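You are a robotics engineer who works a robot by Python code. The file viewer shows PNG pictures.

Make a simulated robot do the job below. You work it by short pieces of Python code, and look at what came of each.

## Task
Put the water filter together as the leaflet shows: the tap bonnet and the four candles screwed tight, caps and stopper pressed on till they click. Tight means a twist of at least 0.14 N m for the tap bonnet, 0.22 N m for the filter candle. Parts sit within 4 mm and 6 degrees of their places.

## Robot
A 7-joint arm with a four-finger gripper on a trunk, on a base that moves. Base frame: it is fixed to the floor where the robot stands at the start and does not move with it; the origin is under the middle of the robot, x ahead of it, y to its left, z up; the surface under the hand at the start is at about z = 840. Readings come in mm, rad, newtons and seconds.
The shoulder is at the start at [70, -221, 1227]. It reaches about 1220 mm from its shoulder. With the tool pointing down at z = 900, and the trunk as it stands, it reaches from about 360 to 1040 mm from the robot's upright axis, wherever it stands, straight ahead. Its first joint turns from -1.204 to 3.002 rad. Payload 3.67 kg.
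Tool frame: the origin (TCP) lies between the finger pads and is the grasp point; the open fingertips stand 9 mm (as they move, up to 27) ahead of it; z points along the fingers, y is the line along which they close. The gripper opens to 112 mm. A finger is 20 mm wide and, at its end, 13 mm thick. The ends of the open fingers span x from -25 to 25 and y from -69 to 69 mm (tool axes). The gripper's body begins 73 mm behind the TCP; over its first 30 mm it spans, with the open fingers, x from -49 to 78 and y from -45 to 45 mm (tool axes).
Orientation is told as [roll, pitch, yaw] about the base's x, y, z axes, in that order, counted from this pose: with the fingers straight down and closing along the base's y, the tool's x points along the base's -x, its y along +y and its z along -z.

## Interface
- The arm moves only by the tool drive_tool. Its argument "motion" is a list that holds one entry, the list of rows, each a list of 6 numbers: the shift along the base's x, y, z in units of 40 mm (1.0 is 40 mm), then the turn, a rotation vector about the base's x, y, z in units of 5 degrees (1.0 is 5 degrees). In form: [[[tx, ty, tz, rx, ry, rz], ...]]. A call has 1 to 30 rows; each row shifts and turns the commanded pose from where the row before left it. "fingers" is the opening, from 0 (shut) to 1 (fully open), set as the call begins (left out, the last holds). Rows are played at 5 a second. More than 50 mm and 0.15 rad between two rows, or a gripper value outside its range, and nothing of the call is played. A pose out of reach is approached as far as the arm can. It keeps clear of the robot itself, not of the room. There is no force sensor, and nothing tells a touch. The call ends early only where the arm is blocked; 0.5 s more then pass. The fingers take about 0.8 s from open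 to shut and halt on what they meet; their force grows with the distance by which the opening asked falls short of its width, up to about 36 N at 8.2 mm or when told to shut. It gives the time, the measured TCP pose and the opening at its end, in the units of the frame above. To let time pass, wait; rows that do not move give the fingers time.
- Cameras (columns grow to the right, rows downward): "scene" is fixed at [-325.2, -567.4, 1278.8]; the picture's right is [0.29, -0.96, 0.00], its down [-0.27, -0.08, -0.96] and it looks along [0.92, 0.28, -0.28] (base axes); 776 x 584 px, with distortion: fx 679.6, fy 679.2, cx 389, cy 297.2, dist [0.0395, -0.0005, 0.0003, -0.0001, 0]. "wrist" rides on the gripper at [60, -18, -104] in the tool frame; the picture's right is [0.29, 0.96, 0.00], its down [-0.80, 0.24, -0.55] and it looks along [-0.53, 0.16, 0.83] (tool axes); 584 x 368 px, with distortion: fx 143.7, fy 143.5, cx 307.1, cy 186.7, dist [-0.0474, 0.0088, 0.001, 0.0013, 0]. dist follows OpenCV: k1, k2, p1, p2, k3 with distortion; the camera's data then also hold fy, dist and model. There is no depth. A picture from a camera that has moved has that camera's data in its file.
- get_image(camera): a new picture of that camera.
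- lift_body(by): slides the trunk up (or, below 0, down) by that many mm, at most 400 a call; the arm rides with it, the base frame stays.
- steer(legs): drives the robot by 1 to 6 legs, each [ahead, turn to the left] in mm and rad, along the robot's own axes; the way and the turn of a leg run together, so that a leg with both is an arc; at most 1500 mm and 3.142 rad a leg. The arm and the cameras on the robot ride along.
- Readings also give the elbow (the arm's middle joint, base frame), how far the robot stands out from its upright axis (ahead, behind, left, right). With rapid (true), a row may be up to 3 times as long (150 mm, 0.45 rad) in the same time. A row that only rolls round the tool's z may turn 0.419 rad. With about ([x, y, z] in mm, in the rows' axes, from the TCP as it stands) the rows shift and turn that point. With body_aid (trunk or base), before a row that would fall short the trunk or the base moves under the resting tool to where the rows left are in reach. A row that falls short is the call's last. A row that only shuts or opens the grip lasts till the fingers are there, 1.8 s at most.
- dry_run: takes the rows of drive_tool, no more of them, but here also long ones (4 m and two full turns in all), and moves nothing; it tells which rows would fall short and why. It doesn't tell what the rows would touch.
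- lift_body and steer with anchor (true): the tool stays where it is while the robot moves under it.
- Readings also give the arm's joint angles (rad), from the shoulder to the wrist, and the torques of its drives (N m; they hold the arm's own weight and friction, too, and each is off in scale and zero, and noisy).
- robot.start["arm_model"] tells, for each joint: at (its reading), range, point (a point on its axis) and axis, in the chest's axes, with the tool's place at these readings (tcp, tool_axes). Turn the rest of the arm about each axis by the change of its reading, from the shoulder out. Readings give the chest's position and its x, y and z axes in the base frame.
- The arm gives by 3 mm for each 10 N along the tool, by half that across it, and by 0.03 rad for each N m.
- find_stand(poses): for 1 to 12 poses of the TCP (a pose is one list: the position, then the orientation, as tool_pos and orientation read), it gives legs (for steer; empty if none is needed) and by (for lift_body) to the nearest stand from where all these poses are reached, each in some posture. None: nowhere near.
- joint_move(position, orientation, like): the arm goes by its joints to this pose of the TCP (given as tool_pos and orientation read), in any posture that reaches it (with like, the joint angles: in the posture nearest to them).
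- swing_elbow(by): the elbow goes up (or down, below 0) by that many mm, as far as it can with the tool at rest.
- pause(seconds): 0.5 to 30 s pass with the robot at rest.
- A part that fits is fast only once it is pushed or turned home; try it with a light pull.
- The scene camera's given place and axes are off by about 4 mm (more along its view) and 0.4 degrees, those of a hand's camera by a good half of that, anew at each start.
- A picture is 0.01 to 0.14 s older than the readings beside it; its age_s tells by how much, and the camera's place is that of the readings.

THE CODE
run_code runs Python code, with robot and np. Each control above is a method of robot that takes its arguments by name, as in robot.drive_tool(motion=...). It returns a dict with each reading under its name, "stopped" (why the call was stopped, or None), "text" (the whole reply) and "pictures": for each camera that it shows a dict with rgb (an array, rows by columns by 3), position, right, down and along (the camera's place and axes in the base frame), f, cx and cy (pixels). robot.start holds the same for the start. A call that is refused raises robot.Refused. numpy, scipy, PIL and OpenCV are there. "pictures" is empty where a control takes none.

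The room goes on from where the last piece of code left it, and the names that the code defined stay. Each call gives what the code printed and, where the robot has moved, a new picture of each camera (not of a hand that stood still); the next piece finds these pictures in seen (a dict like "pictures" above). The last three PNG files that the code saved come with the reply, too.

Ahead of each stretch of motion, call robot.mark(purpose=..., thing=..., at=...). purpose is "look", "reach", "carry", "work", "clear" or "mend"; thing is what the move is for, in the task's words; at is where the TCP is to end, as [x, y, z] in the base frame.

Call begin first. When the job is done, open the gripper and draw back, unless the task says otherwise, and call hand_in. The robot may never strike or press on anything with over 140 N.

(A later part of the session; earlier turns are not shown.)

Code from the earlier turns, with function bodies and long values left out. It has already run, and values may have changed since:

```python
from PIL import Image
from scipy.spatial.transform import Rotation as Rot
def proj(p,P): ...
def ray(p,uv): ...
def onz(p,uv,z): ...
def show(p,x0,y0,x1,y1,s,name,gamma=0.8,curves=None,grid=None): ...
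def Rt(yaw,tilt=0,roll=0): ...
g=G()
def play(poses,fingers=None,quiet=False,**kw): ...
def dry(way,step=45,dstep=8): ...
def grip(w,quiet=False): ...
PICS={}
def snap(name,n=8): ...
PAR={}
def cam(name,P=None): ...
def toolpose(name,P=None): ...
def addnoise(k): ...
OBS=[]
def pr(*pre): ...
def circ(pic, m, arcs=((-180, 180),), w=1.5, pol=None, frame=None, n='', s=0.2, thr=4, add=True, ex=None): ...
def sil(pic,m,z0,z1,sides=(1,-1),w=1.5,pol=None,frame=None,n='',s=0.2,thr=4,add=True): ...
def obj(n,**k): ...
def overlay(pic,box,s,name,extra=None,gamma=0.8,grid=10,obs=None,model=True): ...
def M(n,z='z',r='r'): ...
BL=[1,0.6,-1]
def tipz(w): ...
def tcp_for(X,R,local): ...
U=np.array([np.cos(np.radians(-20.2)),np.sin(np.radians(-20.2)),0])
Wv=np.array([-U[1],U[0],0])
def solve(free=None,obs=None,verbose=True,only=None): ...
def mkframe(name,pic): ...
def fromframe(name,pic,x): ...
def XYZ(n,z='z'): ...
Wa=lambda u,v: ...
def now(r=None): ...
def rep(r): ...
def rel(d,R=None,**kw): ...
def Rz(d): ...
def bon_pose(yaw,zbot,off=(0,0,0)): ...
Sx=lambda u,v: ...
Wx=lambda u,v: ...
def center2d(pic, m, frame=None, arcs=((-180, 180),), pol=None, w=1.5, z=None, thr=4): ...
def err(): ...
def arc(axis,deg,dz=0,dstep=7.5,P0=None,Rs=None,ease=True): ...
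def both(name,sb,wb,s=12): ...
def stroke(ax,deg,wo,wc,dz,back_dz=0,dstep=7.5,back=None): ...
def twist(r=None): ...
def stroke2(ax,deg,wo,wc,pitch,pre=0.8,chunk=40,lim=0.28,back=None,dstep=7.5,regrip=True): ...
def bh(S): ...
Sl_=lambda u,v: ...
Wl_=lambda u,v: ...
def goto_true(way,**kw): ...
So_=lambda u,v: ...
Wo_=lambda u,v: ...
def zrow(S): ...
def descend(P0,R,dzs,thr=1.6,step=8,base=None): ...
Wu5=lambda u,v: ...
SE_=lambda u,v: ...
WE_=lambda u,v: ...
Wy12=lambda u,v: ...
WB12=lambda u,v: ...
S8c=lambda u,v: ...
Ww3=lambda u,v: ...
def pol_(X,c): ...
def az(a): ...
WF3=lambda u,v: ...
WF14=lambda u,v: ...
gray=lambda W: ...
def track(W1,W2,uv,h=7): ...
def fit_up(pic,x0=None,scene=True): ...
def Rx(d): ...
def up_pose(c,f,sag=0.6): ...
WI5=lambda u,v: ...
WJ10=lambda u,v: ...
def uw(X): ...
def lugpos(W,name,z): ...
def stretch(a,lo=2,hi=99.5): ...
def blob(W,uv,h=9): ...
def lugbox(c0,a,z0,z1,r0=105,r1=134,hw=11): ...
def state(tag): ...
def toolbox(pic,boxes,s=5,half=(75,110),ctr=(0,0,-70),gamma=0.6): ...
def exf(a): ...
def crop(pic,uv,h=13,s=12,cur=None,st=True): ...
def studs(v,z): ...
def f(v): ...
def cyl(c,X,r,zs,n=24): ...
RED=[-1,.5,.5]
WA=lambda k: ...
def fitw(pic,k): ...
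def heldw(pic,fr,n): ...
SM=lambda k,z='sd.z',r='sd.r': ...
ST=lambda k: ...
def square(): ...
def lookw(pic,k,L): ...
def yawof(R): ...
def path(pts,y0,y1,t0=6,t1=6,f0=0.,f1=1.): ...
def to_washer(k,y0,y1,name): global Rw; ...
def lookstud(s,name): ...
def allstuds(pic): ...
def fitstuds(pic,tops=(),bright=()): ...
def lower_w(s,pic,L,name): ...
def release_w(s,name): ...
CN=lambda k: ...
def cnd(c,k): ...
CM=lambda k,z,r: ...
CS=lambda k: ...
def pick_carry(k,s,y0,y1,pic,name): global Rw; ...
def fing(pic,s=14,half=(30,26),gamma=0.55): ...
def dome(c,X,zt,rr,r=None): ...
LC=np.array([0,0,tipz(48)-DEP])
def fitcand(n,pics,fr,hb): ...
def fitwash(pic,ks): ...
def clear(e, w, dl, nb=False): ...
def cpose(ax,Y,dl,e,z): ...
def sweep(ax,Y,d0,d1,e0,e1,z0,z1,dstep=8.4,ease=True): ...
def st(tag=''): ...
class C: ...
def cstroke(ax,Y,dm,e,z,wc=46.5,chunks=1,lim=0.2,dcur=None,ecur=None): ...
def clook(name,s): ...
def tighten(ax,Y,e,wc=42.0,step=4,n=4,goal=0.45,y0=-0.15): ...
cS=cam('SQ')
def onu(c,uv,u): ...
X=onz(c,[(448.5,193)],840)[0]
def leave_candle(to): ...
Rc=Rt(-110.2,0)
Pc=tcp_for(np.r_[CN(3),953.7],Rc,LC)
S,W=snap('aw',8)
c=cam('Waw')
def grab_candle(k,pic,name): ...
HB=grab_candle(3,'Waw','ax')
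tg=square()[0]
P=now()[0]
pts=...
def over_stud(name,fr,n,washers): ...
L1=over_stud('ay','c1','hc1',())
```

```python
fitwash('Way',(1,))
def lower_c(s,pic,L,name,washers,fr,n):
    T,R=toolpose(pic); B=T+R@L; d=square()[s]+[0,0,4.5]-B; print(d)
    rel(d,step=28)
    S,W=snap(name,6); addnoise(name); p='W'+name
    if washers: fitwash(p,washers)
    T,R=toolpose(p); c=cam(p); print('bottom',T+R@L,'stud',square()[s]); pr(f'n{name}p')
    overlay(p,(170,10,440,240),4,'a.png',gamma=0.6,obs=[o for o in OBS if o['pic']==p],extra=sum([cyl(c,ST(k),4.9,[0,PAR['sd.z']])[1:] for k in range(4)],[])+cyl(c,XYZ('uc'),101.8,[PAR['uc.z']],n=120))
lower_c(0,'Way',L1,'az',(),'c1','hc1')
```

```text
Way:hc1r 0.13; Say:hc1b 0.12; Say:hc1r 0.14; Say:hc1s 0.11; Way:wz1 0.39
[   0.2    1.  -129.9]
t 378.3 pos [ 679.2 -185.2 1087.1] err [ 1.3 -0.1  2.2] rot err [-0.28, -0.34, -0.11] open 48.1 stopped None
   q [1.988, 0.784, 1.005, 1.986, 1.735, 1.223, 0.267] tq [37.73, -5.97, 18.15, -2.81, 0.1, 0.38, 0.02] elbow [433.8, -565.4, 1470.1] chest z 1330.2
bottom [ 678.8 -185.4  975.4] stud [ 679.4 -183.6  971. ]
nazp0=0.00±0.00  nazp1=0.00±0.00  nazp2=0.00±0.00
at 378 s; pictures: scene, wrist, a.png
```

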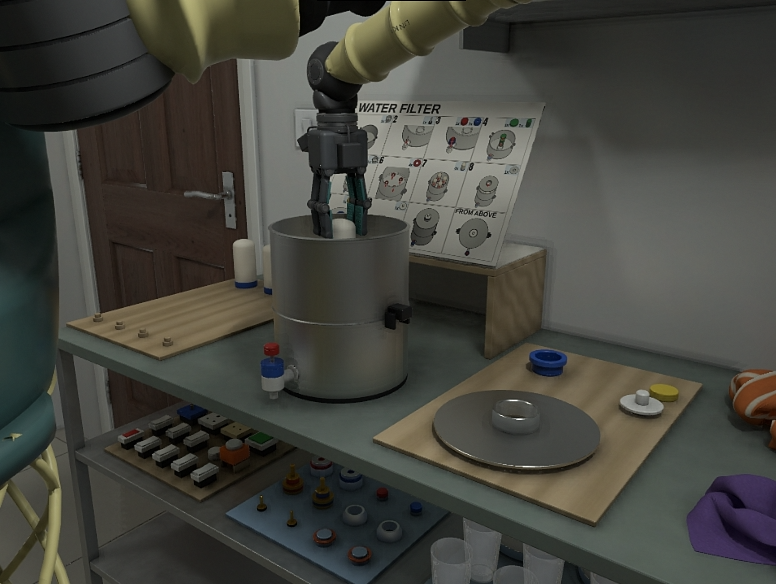

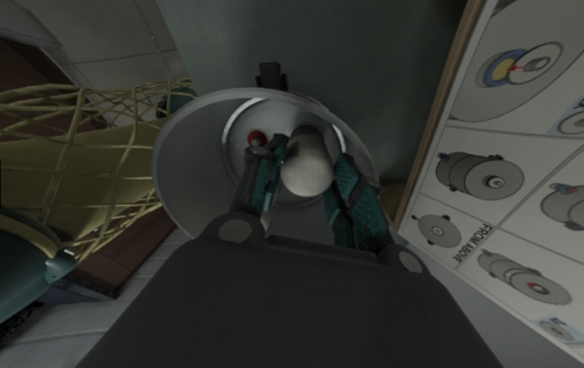

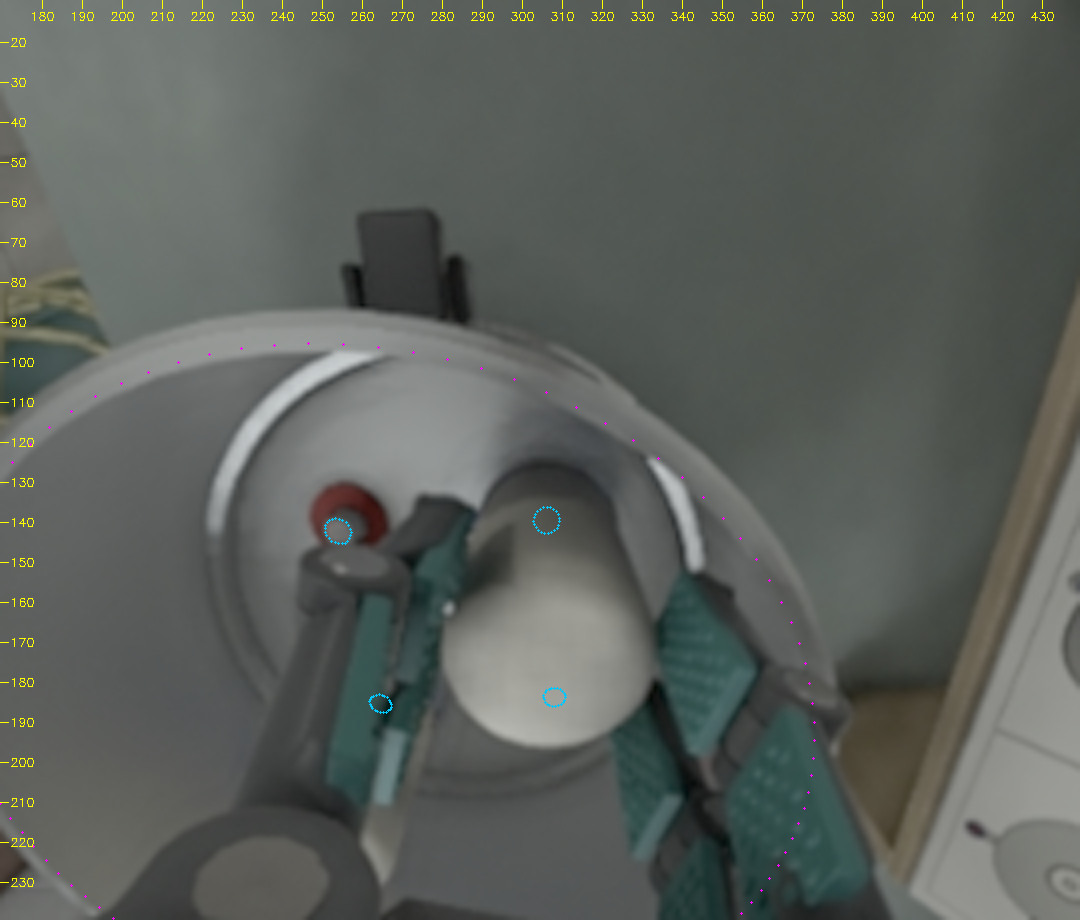

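```python
def exg(a): # hidden by the gripper
    return (a[:,1]>205)|((a[:,0]>225)&(a[:,0]<390)&(a[:,1]>148))|((a[:,0]>243)&(a[:,0]<330)&(a[:,1]>128))
def fitrim(pic):
    for it in range(2):
        circ(pic,M('uc'),pol=1,w=2.2,ex=exg,n='ucin',thr=2,s=0.3); solve(only=[pic[1:]],verbose=it==1)
circ('Waz',['wz1.x','wz1.y','wz.z','w.r'],((-100,100),),pol=RED,w=2,n='wz1',thr=1.5,s=0.25)
fitrim('Waz'); fitrim('Way'); pr('nazp','uc')
def insert(s,pic,L):
    T,R=toolpose(pic); B=T+R@L; d=square()[s]-B; print('bottom',B,'shift',d); base0=err()[2]
    P0=g.P+[d[0],d[1],0]
    rr=descend(P0,g.R,[d[2]+1,d[2]-3,d[2]-6.0,d[2]-8.5,d[2]-10.5],thr=1.7,step=5,base=base0)
    P,Rn=now(); B=P+Rn@L; print('bottom',B); return B
B=insert(0,'Waz',L1)
```

```text
Waz:wz1 0.67; Waz:ucin 0.51
Way:hc1r 0.14; Say:hc1b 0.12; Say:hc1r 0.14; Say:hc1s 0.13; Way:wz1 0.38; Way:ucin 0.67
nazp0=0.47±0.27  nazp1=0.88±0.23  nazp2=-0.31±0.35
uc.x=627.41±0.20  uc.y=-204.18±0.16  uc.z=1085.97±0.35  uc.r=101.89±0.17  uc.ro=103.34±0.78  uc.zs=966.00±0.00  uc.rs=101.50±0.00  uc.rw=106.01±0.17
bottom [ 679.3 -184.5  975. ] shift [ 0.   0.9 -4.1]
-3.071042129175794 pos [ 679.8 -183.8 1084.5] err [1.9 0.4 2.7] give 0.4 rot [-0.32, -0.39, -0.08] tq [37.83, -4.87, 18.13, -2.65, 0.02, 0.24, -0.07] 48.1 None
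-7.071042129175794 pos [ 679.8 -183.  1081. ] err [1.9 1.2 3.2] give 1.0 rot [-0.39, -0.26, -0.06] tq [37.59, -4.97, 18.05, -2.39, 0.21, 0.26, -0.1] 48.1 None
-10.071042129175794 pos [ 679.9 -183.2 1076.7] err [2.  1.  1.9] give -0.3 rot [-0.48, -0.34, -0.02] tq [38.85, -6.34, 19.0, -3.08, -0.03, -0.01, 0.08] 48.1 None
-12.571042129175794 pos [ 679.9 -183.2 1076.7] err [2.  1.  4.4] give 2.1 rot [-0.49, -0.35, -0.02] tq [35.33, -7.39, 16.37, -0.85, 0.1, -0.25, -0.1] 48.1 None
bottom [ 679.5 -183.8  964.9]
at 381 s; pictures: scene, wrist
```

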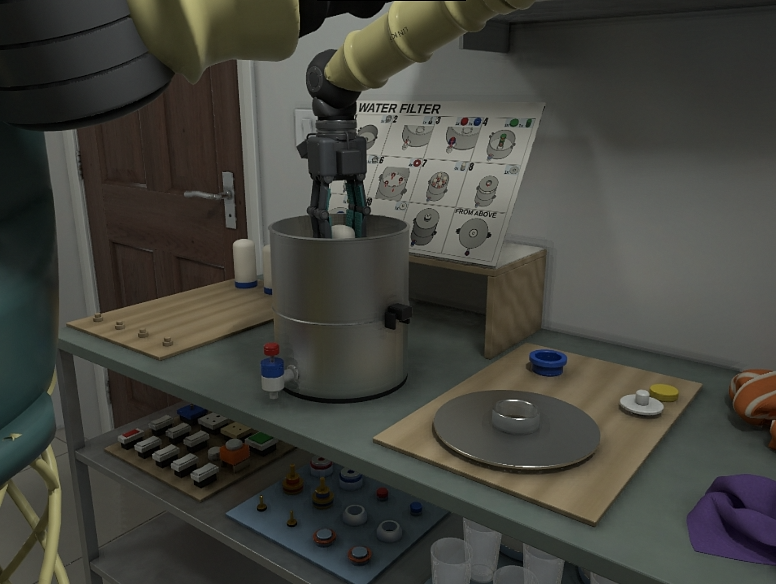

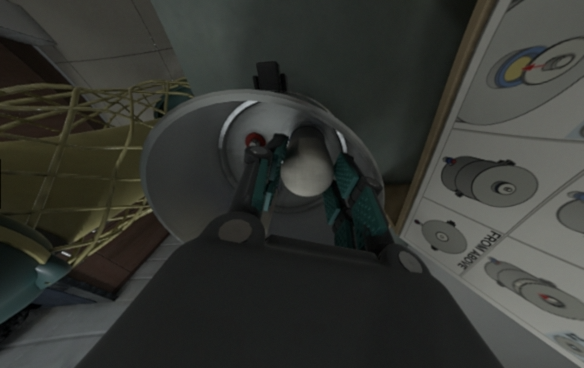

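```python
robot.mark(purpose='work',thing='filter candle',at=[679,-184,1074])
Y0=-158.7; print(g.P,yawof(g.R))
play(arc(g.P[:2].copy(),-53,0.4,dstep=8.4),quiet=True); C.tot=53.; st('first')
AX=np.array([677.6,-184.4])
hit=cstroke(AX,Y0,60,-12,1073.2,dcur=-27,ecur=0)
for i in range(3):
    if hit: break
    hit=cstroke(AX,Y0,60,-12,1073.0)
clook('ba',0)
```

```text
[ 677.9 -184.2 1072.3] -132.7
first tq7 0.06 yawerr 0.12 err [2.  0.5 4.1] open 48.1 tq [36.85, -5.54, 16.72, -2.25, -0.1, 0.18] None
total 173 free [0.7 0.4 2.4] tq7 -0.32 yawerr -0.03 err [2.4 1.3 2.4] open 48.9 tq [37.73, -4.91, 15.83, -3.52, -0.08, 0.81] None
total 293 free [2.2 0.8 2.1] tq7 -0.03 yawerr -0.0 err [2.2 0.7 3.4] open 48.9 tq [37.33, -5.34, 16.26, -1.8, -0.11, 0.67] None
total 413 free [1.6 0.7 2.5] tq7 -0.01 yawerr -0.21 err [2.  1.1 3.3] open 49.2 tq [35.29, -6.22, 15.03, -3.21, -0.21, 0.59] None
total 533 free [1.1 2.4 2.6] tq7 0.01 yawerr 0.17 err [2.1 1.3 4.2] open 48.8 tq [35.21, -6.29, 14.86, -1.54, 0.07, 0.28] None
at 416 s; pictures: scene, wrist, a.png
```

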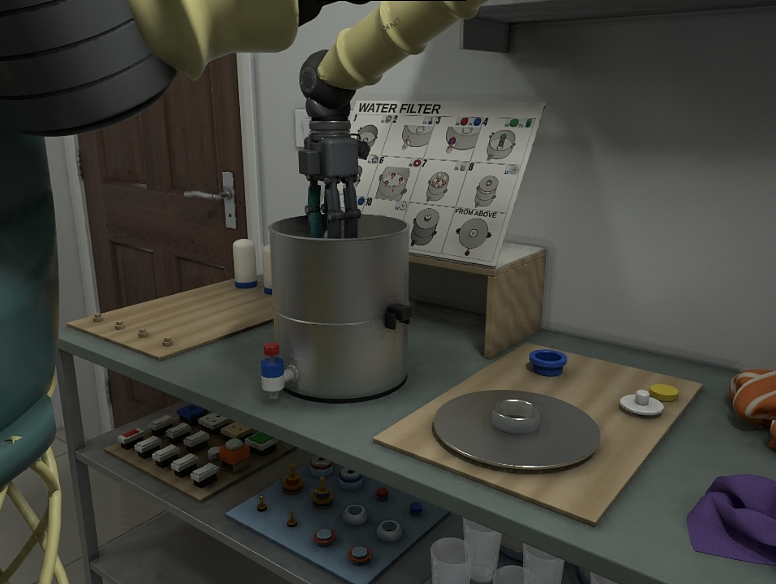

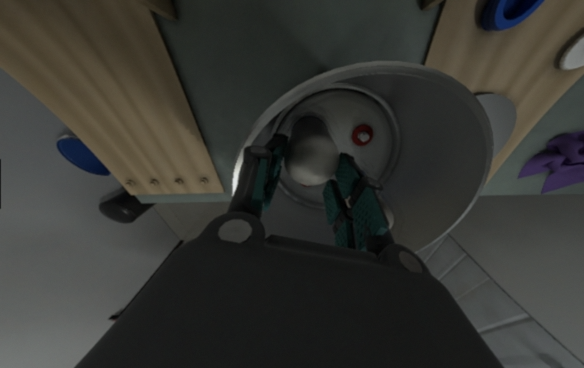

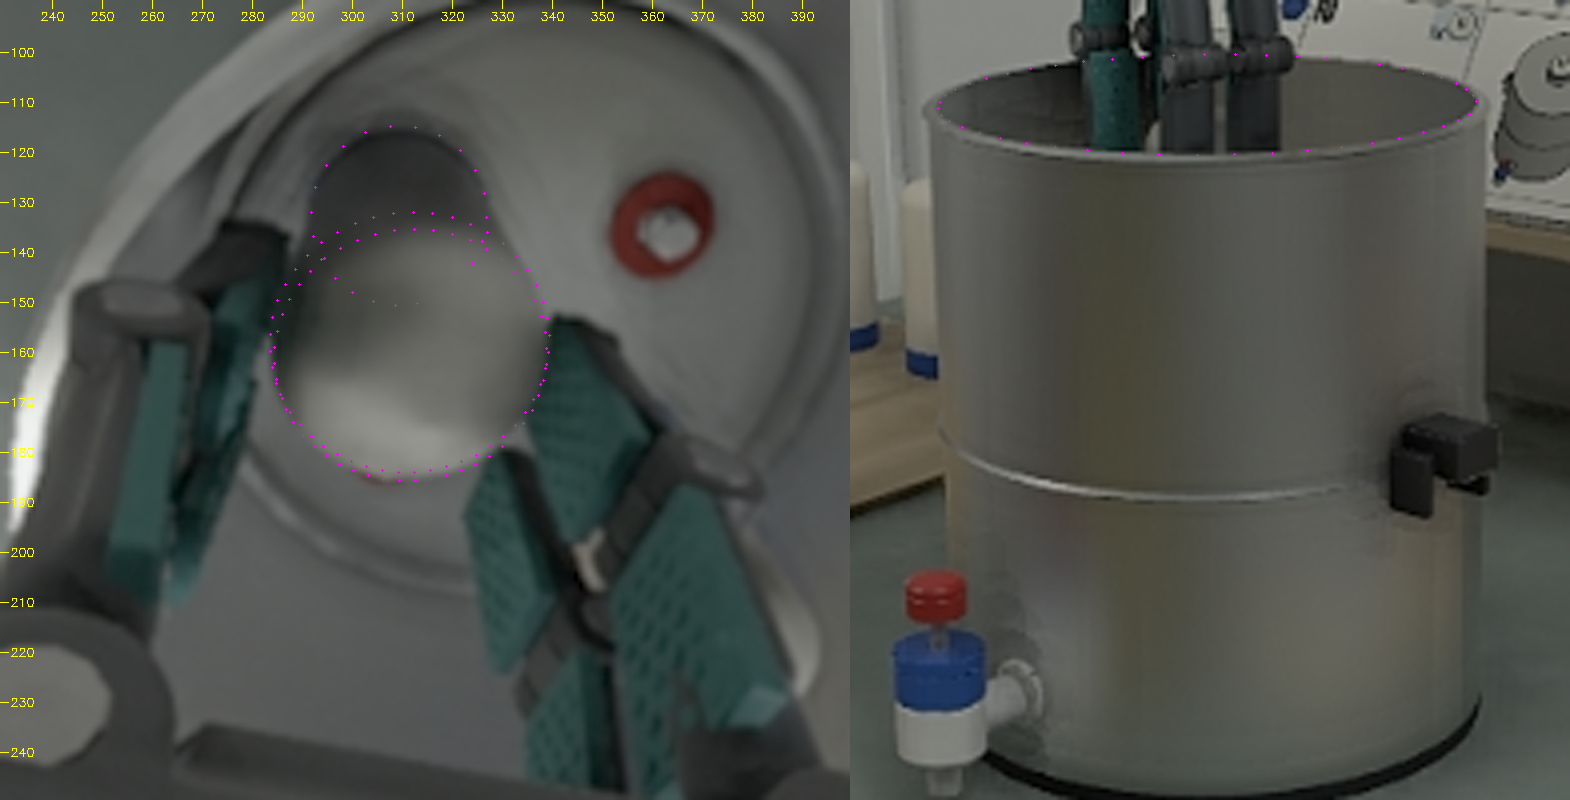

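```python
AX=np.array([677.5,-184.6])
def laststroke(ax,Y,dm,e,z,deg):
    play([(g.P,g.R)]*2+sweep(ax,Y,-dm,dm,e,e,g.P[2],z),55,quiet=True); ef=err(); y0=twist()[1]
    play([(g.P,g.R)]*2+sweep(ax,Y,dm,dm-deg,e,e,z,z-0.5-deg/180),46.5,quiet=True); C.tot+=deg; C.d=dm-deg
    return st(f'total {C.tot:.0f} free {ef} yaw {y0}'),y0
hit=False
for i in range(4):
    hit=cstroke(AX,Y0,60,-12,1072.0,lim=0.24)
    if hit: break
if not hit:
    t,y0=laststroke(AX,Y0,60,-12,1071.7,85)
    if t[0]>0.15 or t[1]>0.3: tighten(AX,Y0,-12,step=2,n=4,goal=0.45,y0=-0.05)
clook('bb',0)
```

```text
total 653 free [1.4 0.6 3.4] tq7 0.03 yawerr 0.11 err [2.7 1.6 3.2] open 49.0 tq [35.08, -6.27, 13.91, -1.45, 0.13, 0.55] None
total 773 free [1.8 0.5 2.5] tq7 0.12 yawerr 0.11 err [2.2 1.  2.4] open 49.1 tq [37.05, -4.73, 15.92, -2.7, -0.11, 1.29] None
total 893 free [2.3 1.2 1.9] tq7 -0.2 yawerr 0.21 err [2.4 0.7 2.8] open 48.9 tq [36.24, -6.75, 15.58, -3.49, -0.01, 0.6] None
total 1013 free [1.6 1.6 3.6] tq7 -0.05 yawerr 0.01 err [2.5 0.2 2.3] open 49.4 tq [37.31, -5.91, 15.41, -1.91, 0.4, 0.64] None
total 1098 free [2.2 1.5 2. ] yaw -0.28 tq7 0.26 yawerr 0.39 err [2.6 1.3 2.5] open 48.9 tq [37.81, -6.02, 16.57, -2.91, 0.05, 0.49] None
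firm tq7 0.32 yawerr 0.29 err [2.5 1.4 2.6] open 48.9 tq [37.04, -5.37, 15.86, -1.62, -0.16, 0.73] None
d=-27 tq7 0.22 yawerr 0.77 err [2.2 1.7 2.8] open 48.9 tq [35.37, -2.91, 17.33, -2.49, 0.21, -0.9] None
   twist about 0.36
d=-29 tq7 0.08 yawerr 0.71 err [1.8 1.2 2.3] open 48.9 tq [35.93, -4.9, 15.73, -2.45, -0.04, 0.94] None
   twist about 0.28
d=-31 tq7 0.65 yawerr 1.44 err [2.2 1.  2.6] open 48.9 tq [37.02, -6.57, 14.41, -3.38, 0.01, 1.65] None
   twist about 0.77
at 460 s; pictures: scene, wrist, a.png
```

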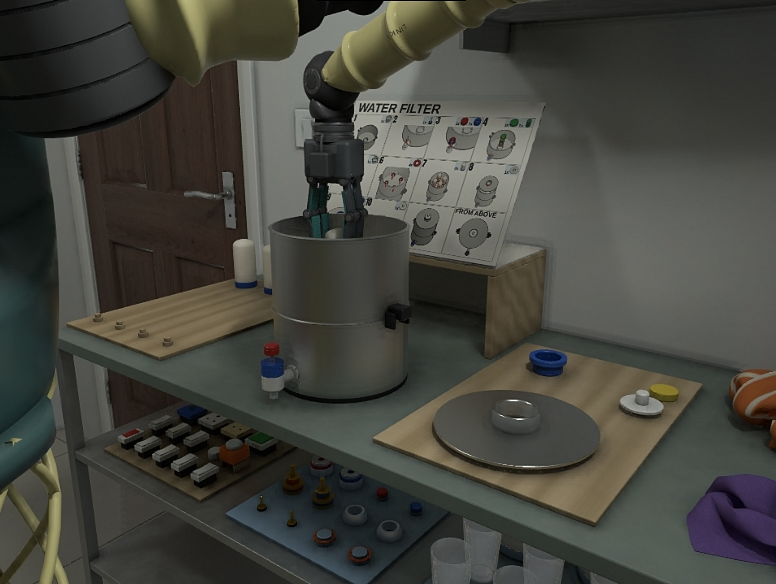

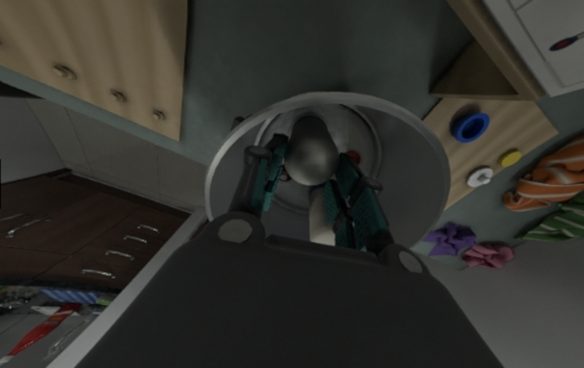

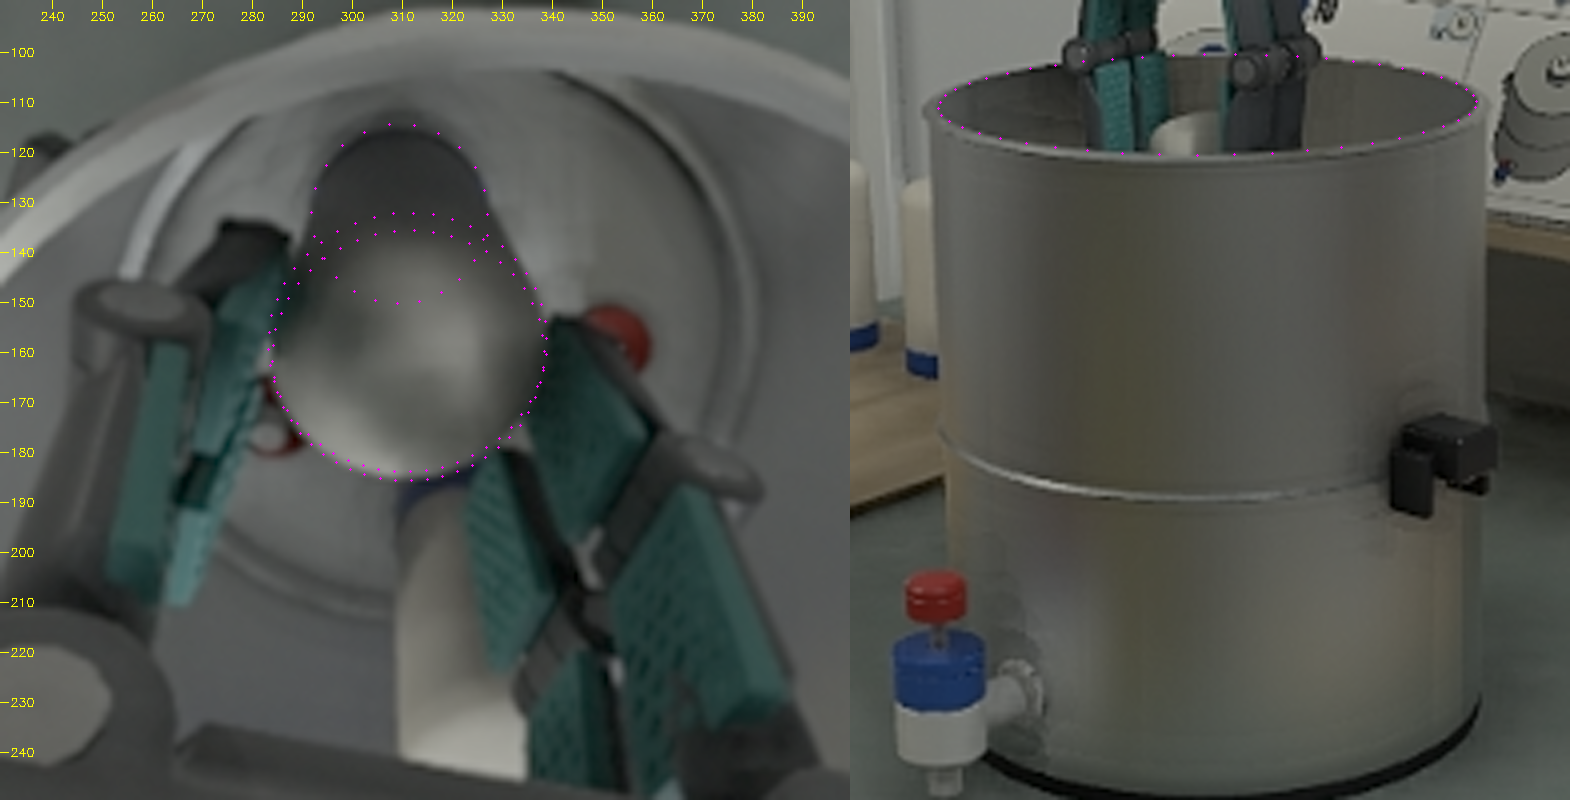

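```python
robot.mark(purpose='clear',thing='filter candle',at=[655,-188,1160])
play([(g.P,g.R)]*2+[(g.P+d,g.R) for d in ([0,0,6],[0,0,18],[0,0,38],[-3,0,60],[-9,0,78],[-12,0,86])],55)
S,W=snap('bc',8); addnoise('bc'); c=cam('Wbc')
show(W,180,60,440,260,5,'a.png',gamma=0.6,curves=sum([cyl(c,ST(k),4.9,[0,PAR['sd.z']])[1:] for k in (1,3)]+[dome(c,ST(k),1066,10.5)[:2] for k in (0,2)],[])+cyl(c,XYZ('uc'),101.8,[PAR['uc.z']],n=120))
o=lambda y:[0,0,float(np.radians(y))]
print(robot.find_stand(poses=[[*CN(1),958,*o(-110)],[*CN(2),958,*o(-110)],[606,-152,1075,*o(-68)],[648,-257,1075,*o(-68)]])['text'])
print(g.last['text'])
```

```text
t 462.4 pos [ 654.9 -182.5 1158.8] err [1.2 0.1 2. ] rot err [-0.06, -0.05, -0.13] open 55.5 stopped None
   q [2.131, 0.799, 0.995, 2.035, 1.854, 1.274, 1.255] tq [35.39, -7.68, 15.75, -5.3, 0.08, 0.37, 0.0] elbow [404.6, -569.7, 1514.5] chest z 1325.0
legs: [[0.0, 0.927], [375.0, 0.0], [0.0, -0.927]]
by: 0.0
time_s: 462.4
tool_pos: [654.6, -183.1, 1159.4]
orientation: [0.001, 0.001, 2.97]
opening: 55.5
joint angles: [2.131, 0.799, 0.995, 2.035, 1.854, 1.274, 1.255]
joint torques: [35.39, -7.68, 15.75, -5.3, 0.08, 0.37, 0.0]
elbow: [404.6, -569.7, 1514.5]
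joints allow a turn about the tool's z of: [2.443, -4.189]
trunk travel left (down, up): [-775.0, 65.0]
robot x, y, heading: [-0.4, -3.5, 0.003]
stands out: [744.0, 280.0, 300.0, 666.0]
chest position: [0.3, -0.9, 1325.0]
chest axes: [[1.0, 0.0001, -0.0001], [-0.0001, 1.0, 0.0004], [0.0001, -0.0004, 1.0]]
at 462 s; pictures: scene, wrist, a.png
```

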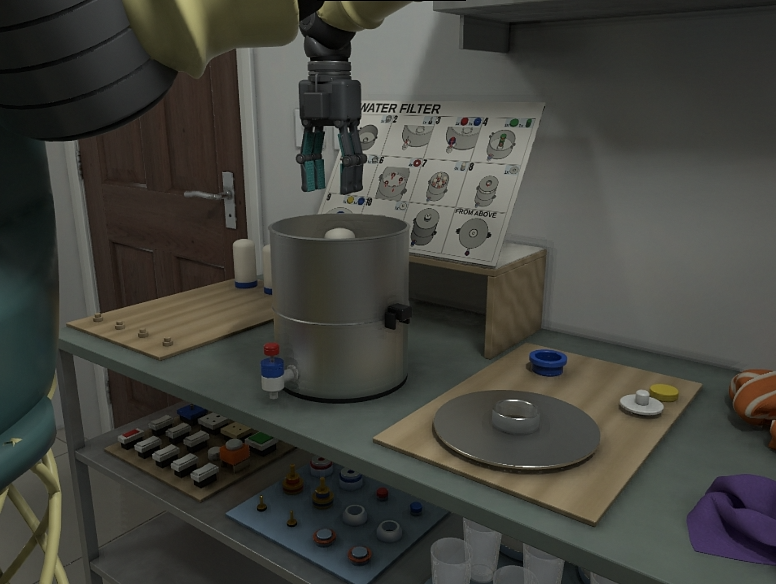

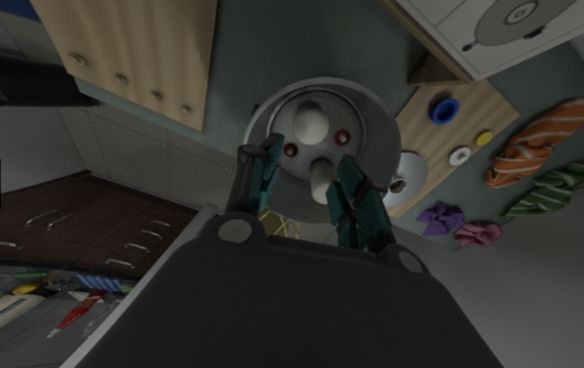

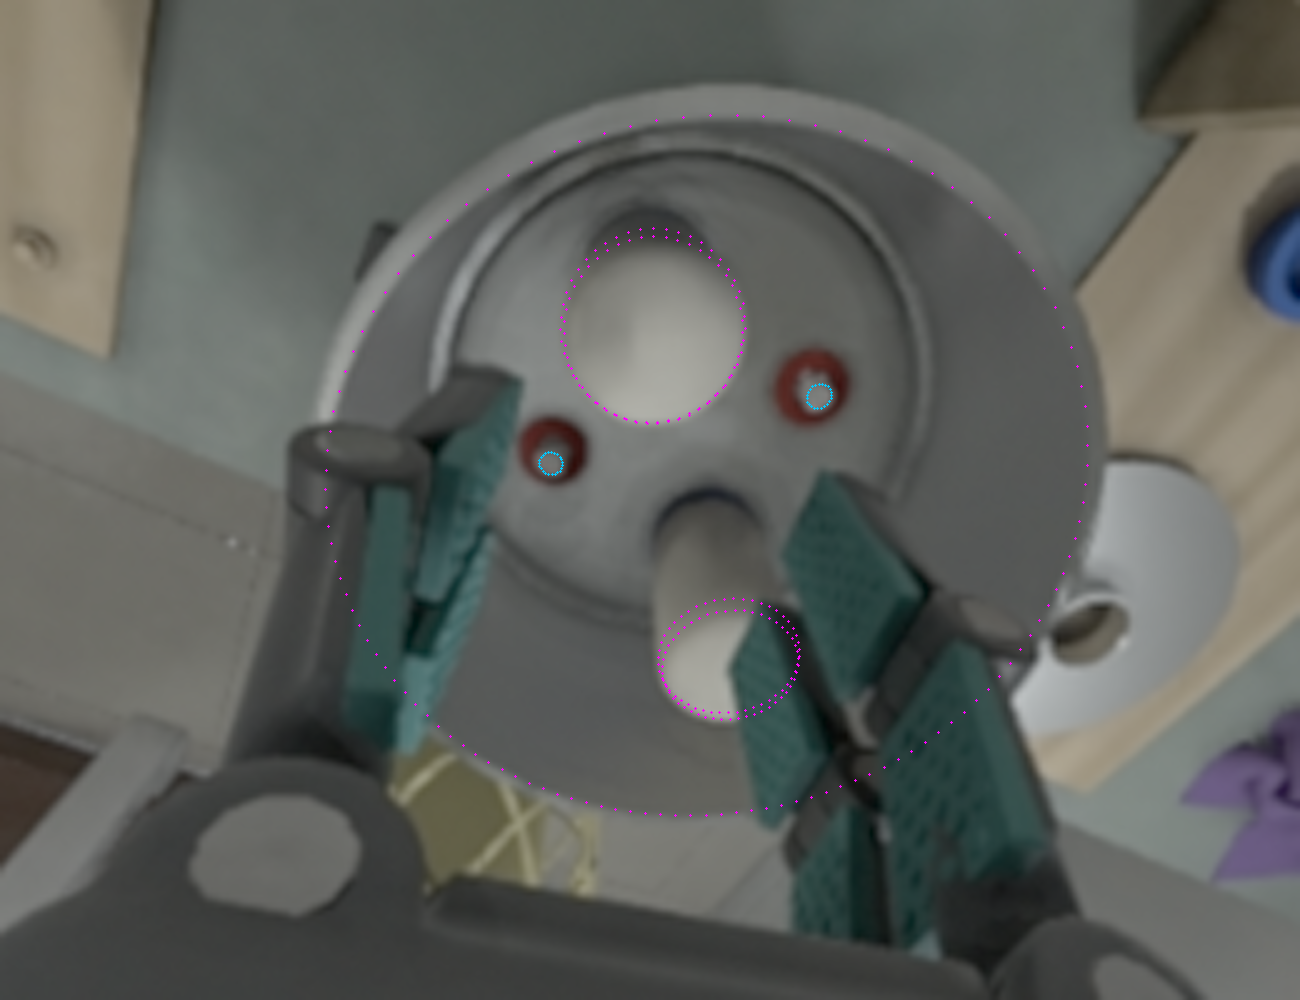

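```python
def chamber_shift(pic,ks,tag):
    obj(tag,x=PAR['uc.x'],y=PAR['uc.y'])
    for k in ks: obj(f'{tag}{k}',x=PAR[f'wz{k}.x'],y=PAR[f'wz{k}.y'])
    for it in range(2):
        for k in ks: circ(pic,[f'{tag}{k}.x',f'{tag}{k}.y','wz.z','w.r'],pol=RED,w=2,n=f'wz{k}',thr=1.5,s=0.25)
        circ(pic,[tag+'.x',tag+'.y','uc.z','uc.r'],pol=1,w=2.2,ex=exg,n='ucin',thr=2,s=0.3)
        sil('S'+pic[1:],[tag+'.x',tag+'.y','uc.rw'],1000,1070,n='ucsil',thr=2)
        circ('S'+pic[1:],[tag+'.x',tag+'.y','uc.z','uc.r'],((-80,80),),pol=1,w=1.5,n='ucin',thr=2)
        solve(only=[pic[1:]],verbose=it==1)
    print('rim',[round(PAR[tag+'.'+a]-PAR['uc.'+a],2) for a in 'xy'],[(k,[round(PAR[f'{tag}{k}.{a}']-PAR[f'wz{k}.{a}'],2) for a in 'xy']) for k in ks]); pr(f'n{pic[1:]}p')
chamber_shift('Wbc',(1,3),'ud')
th=-25.8; O=np.array([-0.4,-3.5,0])
eq=lambda P,y:(O+Rz(th)@(np.array(P,float)-O),Rt(y+th,0))
dry([eq([850,180,1120],-130),eq([*CN(2),1000],-110),eq([*CN(2),958],-110),eq([*CN(2),1030],-110),eq([760,0,1230],-80),eq([648,-257,1230],-43),eq([648,-257,1072],-43),eq([648,-250,1072],-14),eq([640,-250,1072],-123),eq([648,-257,1150],-110),eq([*CN(1),1040],-110),eq([*CN(1),958],-110),eq([*CN(1),1030],-110),eq([740,20,1230],-80),eq([606,-152,1230],-43),eq([606,-152,1072],-43),eq([615,-154,1072],-14),eq([601,-160,1072],-123),eq([606,-152,1150],-110),eq([500,-494,1100],-90),eq([500,-494,890],-70),eq([500,-494,1140],-70),eq([627,-204,1140],-70),eq([678,-694,1100],-70),eq([678,-694,875],-70)])
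```

```text
Wbc:wz1 0.17; Wbc:wz3 0.18; Wbc:ucin 0.25; Sbc:ucsil 0.30; Sbc:ucin 0.20
rim [-0.58, -0.11] [(1, [-0.49, 1.39]), (3, [-0.59, 0.42])]
nbcp0=0.11±0.40  nbcp1=0.24±0.30  nbcp2=-0.04±0.43
Traceback (most recent call last):
  File "code142", line 14, in <module>
    dry([eq([850,180,1120],-130),eq([*CN(2),1000],-110),eq([*CN(2),958],-110),eq([*CN(2),1030],-110),eq([760,0,1230],-80),eq([648,-257,1230],-43),eq([648,-257,1072],-43),eq([648,-250,1072],-14),eq([640,-250,1072],-123),eq([648,-257,1150],-110),eq([*CN(1),1040],-110),eq([*CN(1),958],-110),eq([*CN(1),1030],-110),eq([740,20,1230],-80),eq([606,-152,1230],-43),eq([606,-152,1072],-43),eq([615,-154,1072],-14),eq([601,-160,1072],-123),eq([606,-152,1150],-110),eq([500,-494,1100],-90),eq([500,-494,890],-70),eq([500,-494,1140],-70),eq([627,-204,1140],-70),eq([678,-694,1100],-70),eq([678,-694,875],-70)])
    ~~~^^^^^^^^^^^^^^^^^^^^^^^^^^^^^^^^^^^^^^^^^^^^^^^^^^^^^^^^^^^^^^^^^^^^^^^^^^^^^^^^^^^^^^^^^^^^^^^^^^^^^^^^^^^^^^^^^^^^^^^^^^^^^^^^^^^^^^^^^^^^^^^^^^^^^^^^^^^^^^^^^^^^^^^^^^^^^^^^^^^^^^^^^^^^^^^^^^^^^^^^^^^^^^^^^^^^^^^^^^^^^^^^^^^^^^^^^^^^^^^^^^^^^^^^^^^^^^^^^^^^^^^^^^^^^^^^^^^^^^^^^^^^^^^^^^^^^^^^^^^^^^^^^^^^^^^^^^^^^^^^^^^^^^^^^^^^^^^^^^^^^^^^^^^^^^^^^^^^^^^^^^^^^^^^^^^^^^^^^^^^^^^^^^^^^^^^^^^^^^^^^^^^^^^^^^^^^^^^^^^^^^^^^^^^^^^^^^^^^^^^^^^^^^^^^^^^^^^^^^^^^^^^^^^^^^^^^^^^^^^^^^^^^^^^^^^^^^^^^^^^^^^^^^^^^^^^^^^^^^^^^^^^^^^^^^^^^^^^^^^^^^^^^^^^^^^^^^^^^^^^^^^^^^^^^^^^^^^^^^^^^^^^^^^^^^^^
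  File "code5", line 47, in dry
    print(robot.dry_run(motion=[rows_of([(np.array(p,float),r) for p,r in way])])['text'])
          ~~~~~~~~~~~~~^^^^^^^^^^^^^^^^^^^^^^^^^^^^^^^^^^^^^^^^^^^^^^^^^^^^^^^^^^
Refused: row 23 goes too far
at 462 s; pictures: scene, wrist
```

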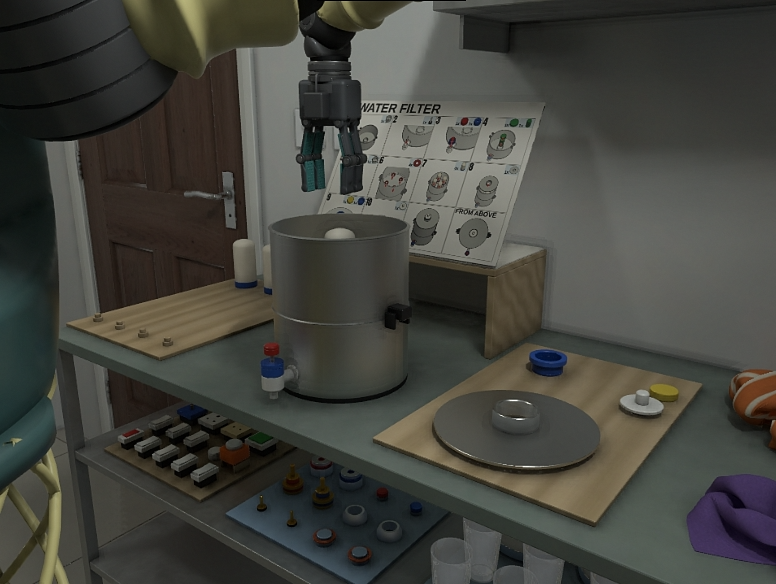

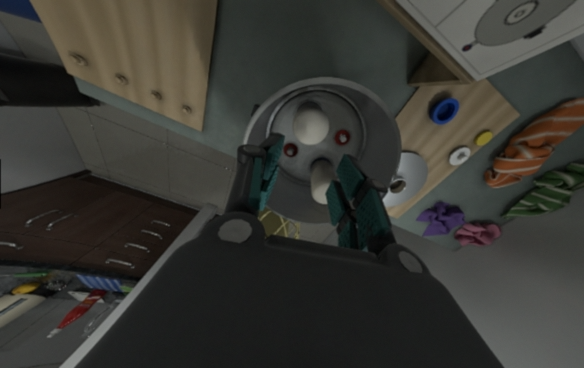

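```python
dry([eq([850,180,1120],-130),eq([*CN(2),1000],-110),eq([*CN(2),958],-110),eq([*CN(2),1030],-110),eq([760,0,1230],-80),eq([648,-257,1230],-43),eq([648,-257,1072],-43),eq([648,-250,1072],-14),eq([640,-250,1072],-123),eq([648,-257,1150],-110),eq([*CN(1),1040],-110),eq([*CN(1),958],-110),eq([*CN(1),1030],-110),eq([740,20,1230],-80),eq([606,-152,1230],-43),eq([606,-152,1072],-43),eq([615,-154,1072],-14),eq([601,-160,1072],-123),eq([606,-152,1150],-110)])
dry([eq([606,-152,1150],-110),eq([500,-494,1100],-90),eq([500,-494,890],-70),eq([500,-494,1140],-70),eq([627,-204,1140],-70),eq([678,-694,1100],-70),eq([678,-694,875],-70)])
```

```text
every row is in reach
every row is in reach
at 462 s; pictures: scene, wrist
```

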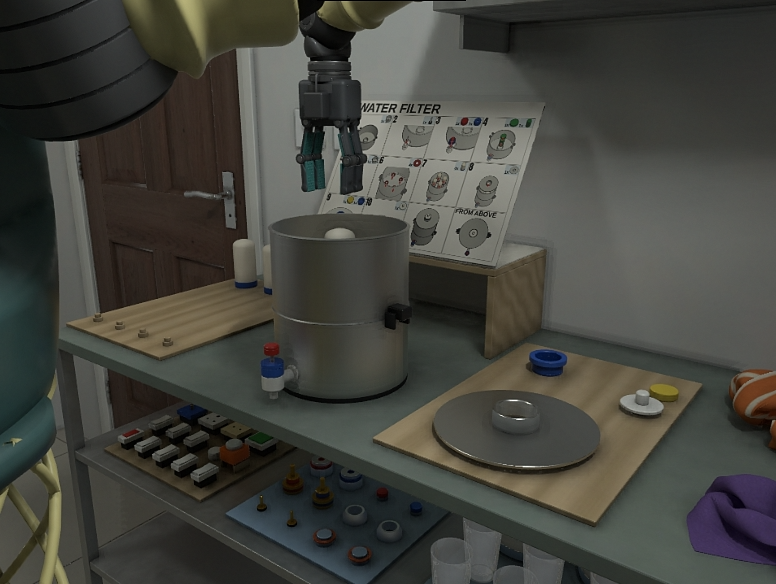

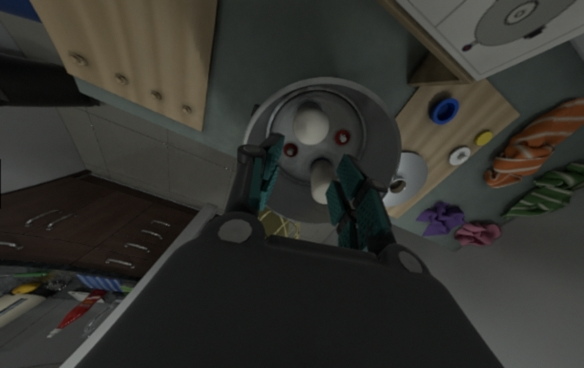

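```python
Rc=Rt(-110.2,0); Pc=tcp_for(np.r_[CN(2),953.7],Rc,LC)
robot.mark(purpose='reach',thing='filter candle',at=Pc.round().tolist())
b0=g.last['robot x, y, heading']; P_0,R_0=now()
r=robot.steer(legs=[[0.0,0.45]]); print(r['text']); g.last=r
b1=r['robot x, y, heading']; dh=np.degrees(b1[2]-b0[2])
Pn=np.r_[b1[:2],0]+Rz(dh)@(g.P-np.r_[b0[:2],0]); Rn=Rz(dh)@g.R
P,Rm=now(); print(dh,Pn,P,P-Pn,np.degrees(Rot.from_matrix(Rm@Rn.T).as_rotvec()))
g.P,g.R=Pn,Rn
S,W=snap('bd',6); addnoise('bd'); c=cam('Wbd')
cur=sum([dome(c,CN(k),953.7,10.5)[:2]+cyl(c,CN(k),25.7,[846.4]) for k in (1,2)],[])+sum([cyl(c,WA(k),5.3,[0,PAR['w.zp']],n=12)[1:] for k in range(4)],[])+cyl(c,XYZ('uc'),101.8,[PAR['uc.z']],n=120)
show(W,0,0,584,368,2.6,'a.png',gamma=0.7,curves=cur)
```

```text
time_s: 464.2
tool_pos: [668.7, 125.2, 1159.4]
orientation: [0.005, -0.002, -2.855]
opening: 55.5
joint angles: [2.131, 0.796, 0.993, 2.032, 1.857, 1.278, 1.251]
joint torques: [35.98, -8.48, 18.01, -3.15, -0.04, 0.27, -0.06]
elbow: [618.8, -334.5, 1512.4]
trunk travel left (down, up): [-773.0, 67.0]
robot x, y, heading: [1.6, 2.0, 0.457]
stands out: [745.0, 280.0, 300.0, 666.0]
chest position: [-0.5, -0.2, 1324.9]
chest axes: [[0.8972, 0.4417, 0.0001], [-0.4417, 0.8972, 0.001], [0.0004, -0.0009, 1.0]]
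26.012283898939376 [ 668.   127.9 1156.7] [ 669.3  124.7 1158.4] [ 1.4 -3.2  1.7] [-0.3  0.1  0.1]
at 464 s; pictures: scene, wrist, a.png
```

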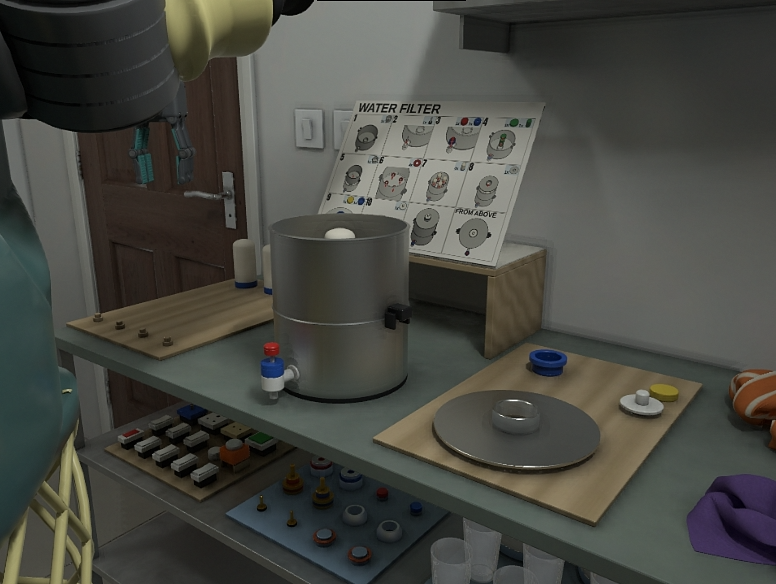

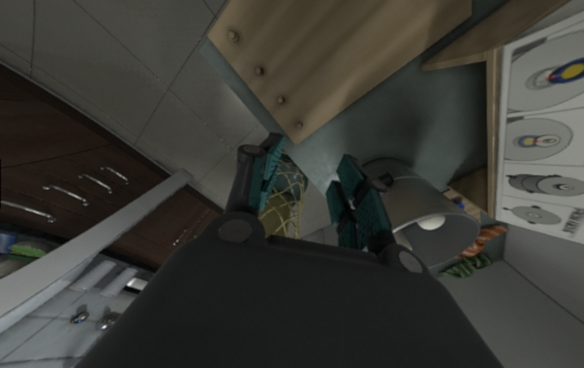

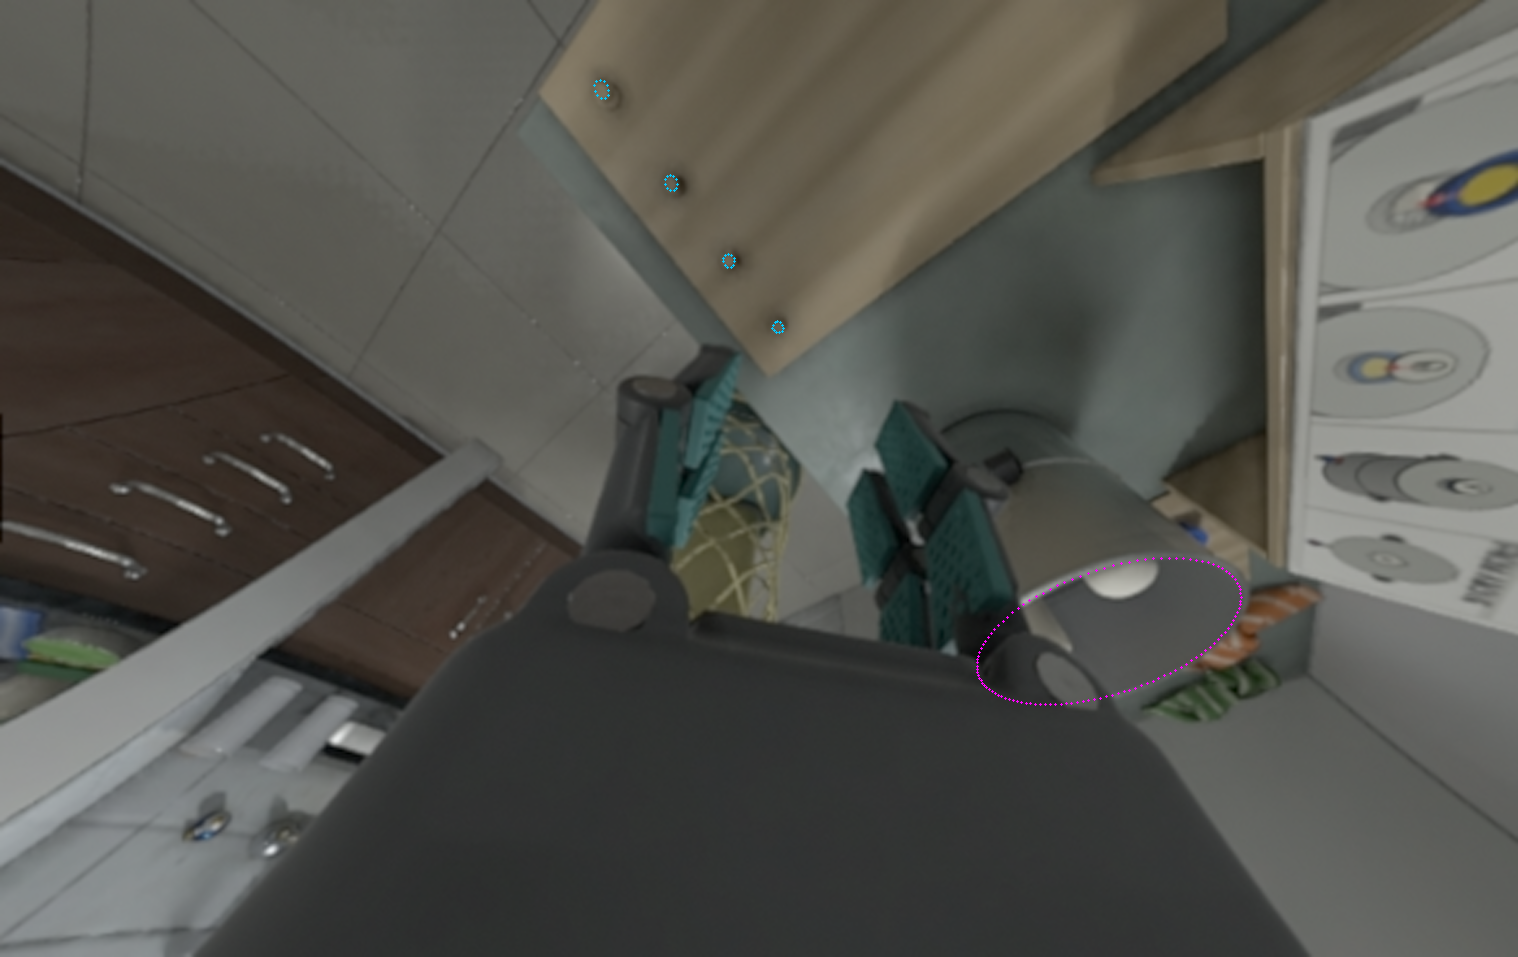

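```python
g.P=now()[0]-np.array([1.3,0.5,2.0]); print(yawof(g.R))
def to_candle(k,pts,y0,name):
    global Rc
    Rc=Rt(-110.2,0); Pc=tcp_for(np.r_[CN(k),953.7],Rc,LC)
    robot.mark(purpose='reach',thing='filter candle',at=Pc.round().tolist())
    pts=pts+[Pc-U*130+[0,0,125],Pc-U*25+[0,0,66],Pc+[0,0,42]]
    goto_true(path(pts,y0,-110.2,t0=0,t1=0,f1=0.75),fingers=64,step=38)
    S,W=snap(name,6); addnoise(name); c=cam('W'+name); T,R=toolpose('W'+name); print(R.T@(np.r_[CN(k),953.7]-T))
    show(W,220,90,400,260,5,'a.png',gamma=0.7,grid=10,curves=dome(c,CN(k),953.7,10.5)+cyl(c,CN(k),25.7,[846.4]))
to_candle(2,[],yawof(g.R),'be')
```

```text
-163.6877161010606
t 467.6 pos [1012.6  104.8 1001. ] err [0.2 2.3 2.9] rot err [-0.18, 0.01, 0.0] open 64.3 stopped None
   q [1.693, 0.602, 1.07, 1.061, 1.88, 1.255, -0.379] tq [50.53, -2.42, 14.98, -3.78, -0.02, 0.45, -0.02] elbow [680.7, -213.2, 1362.4] chest z 1325.6
[-1.2  1.6 47.3]
at 468 s; pictures: scene, wrist, a.png
```

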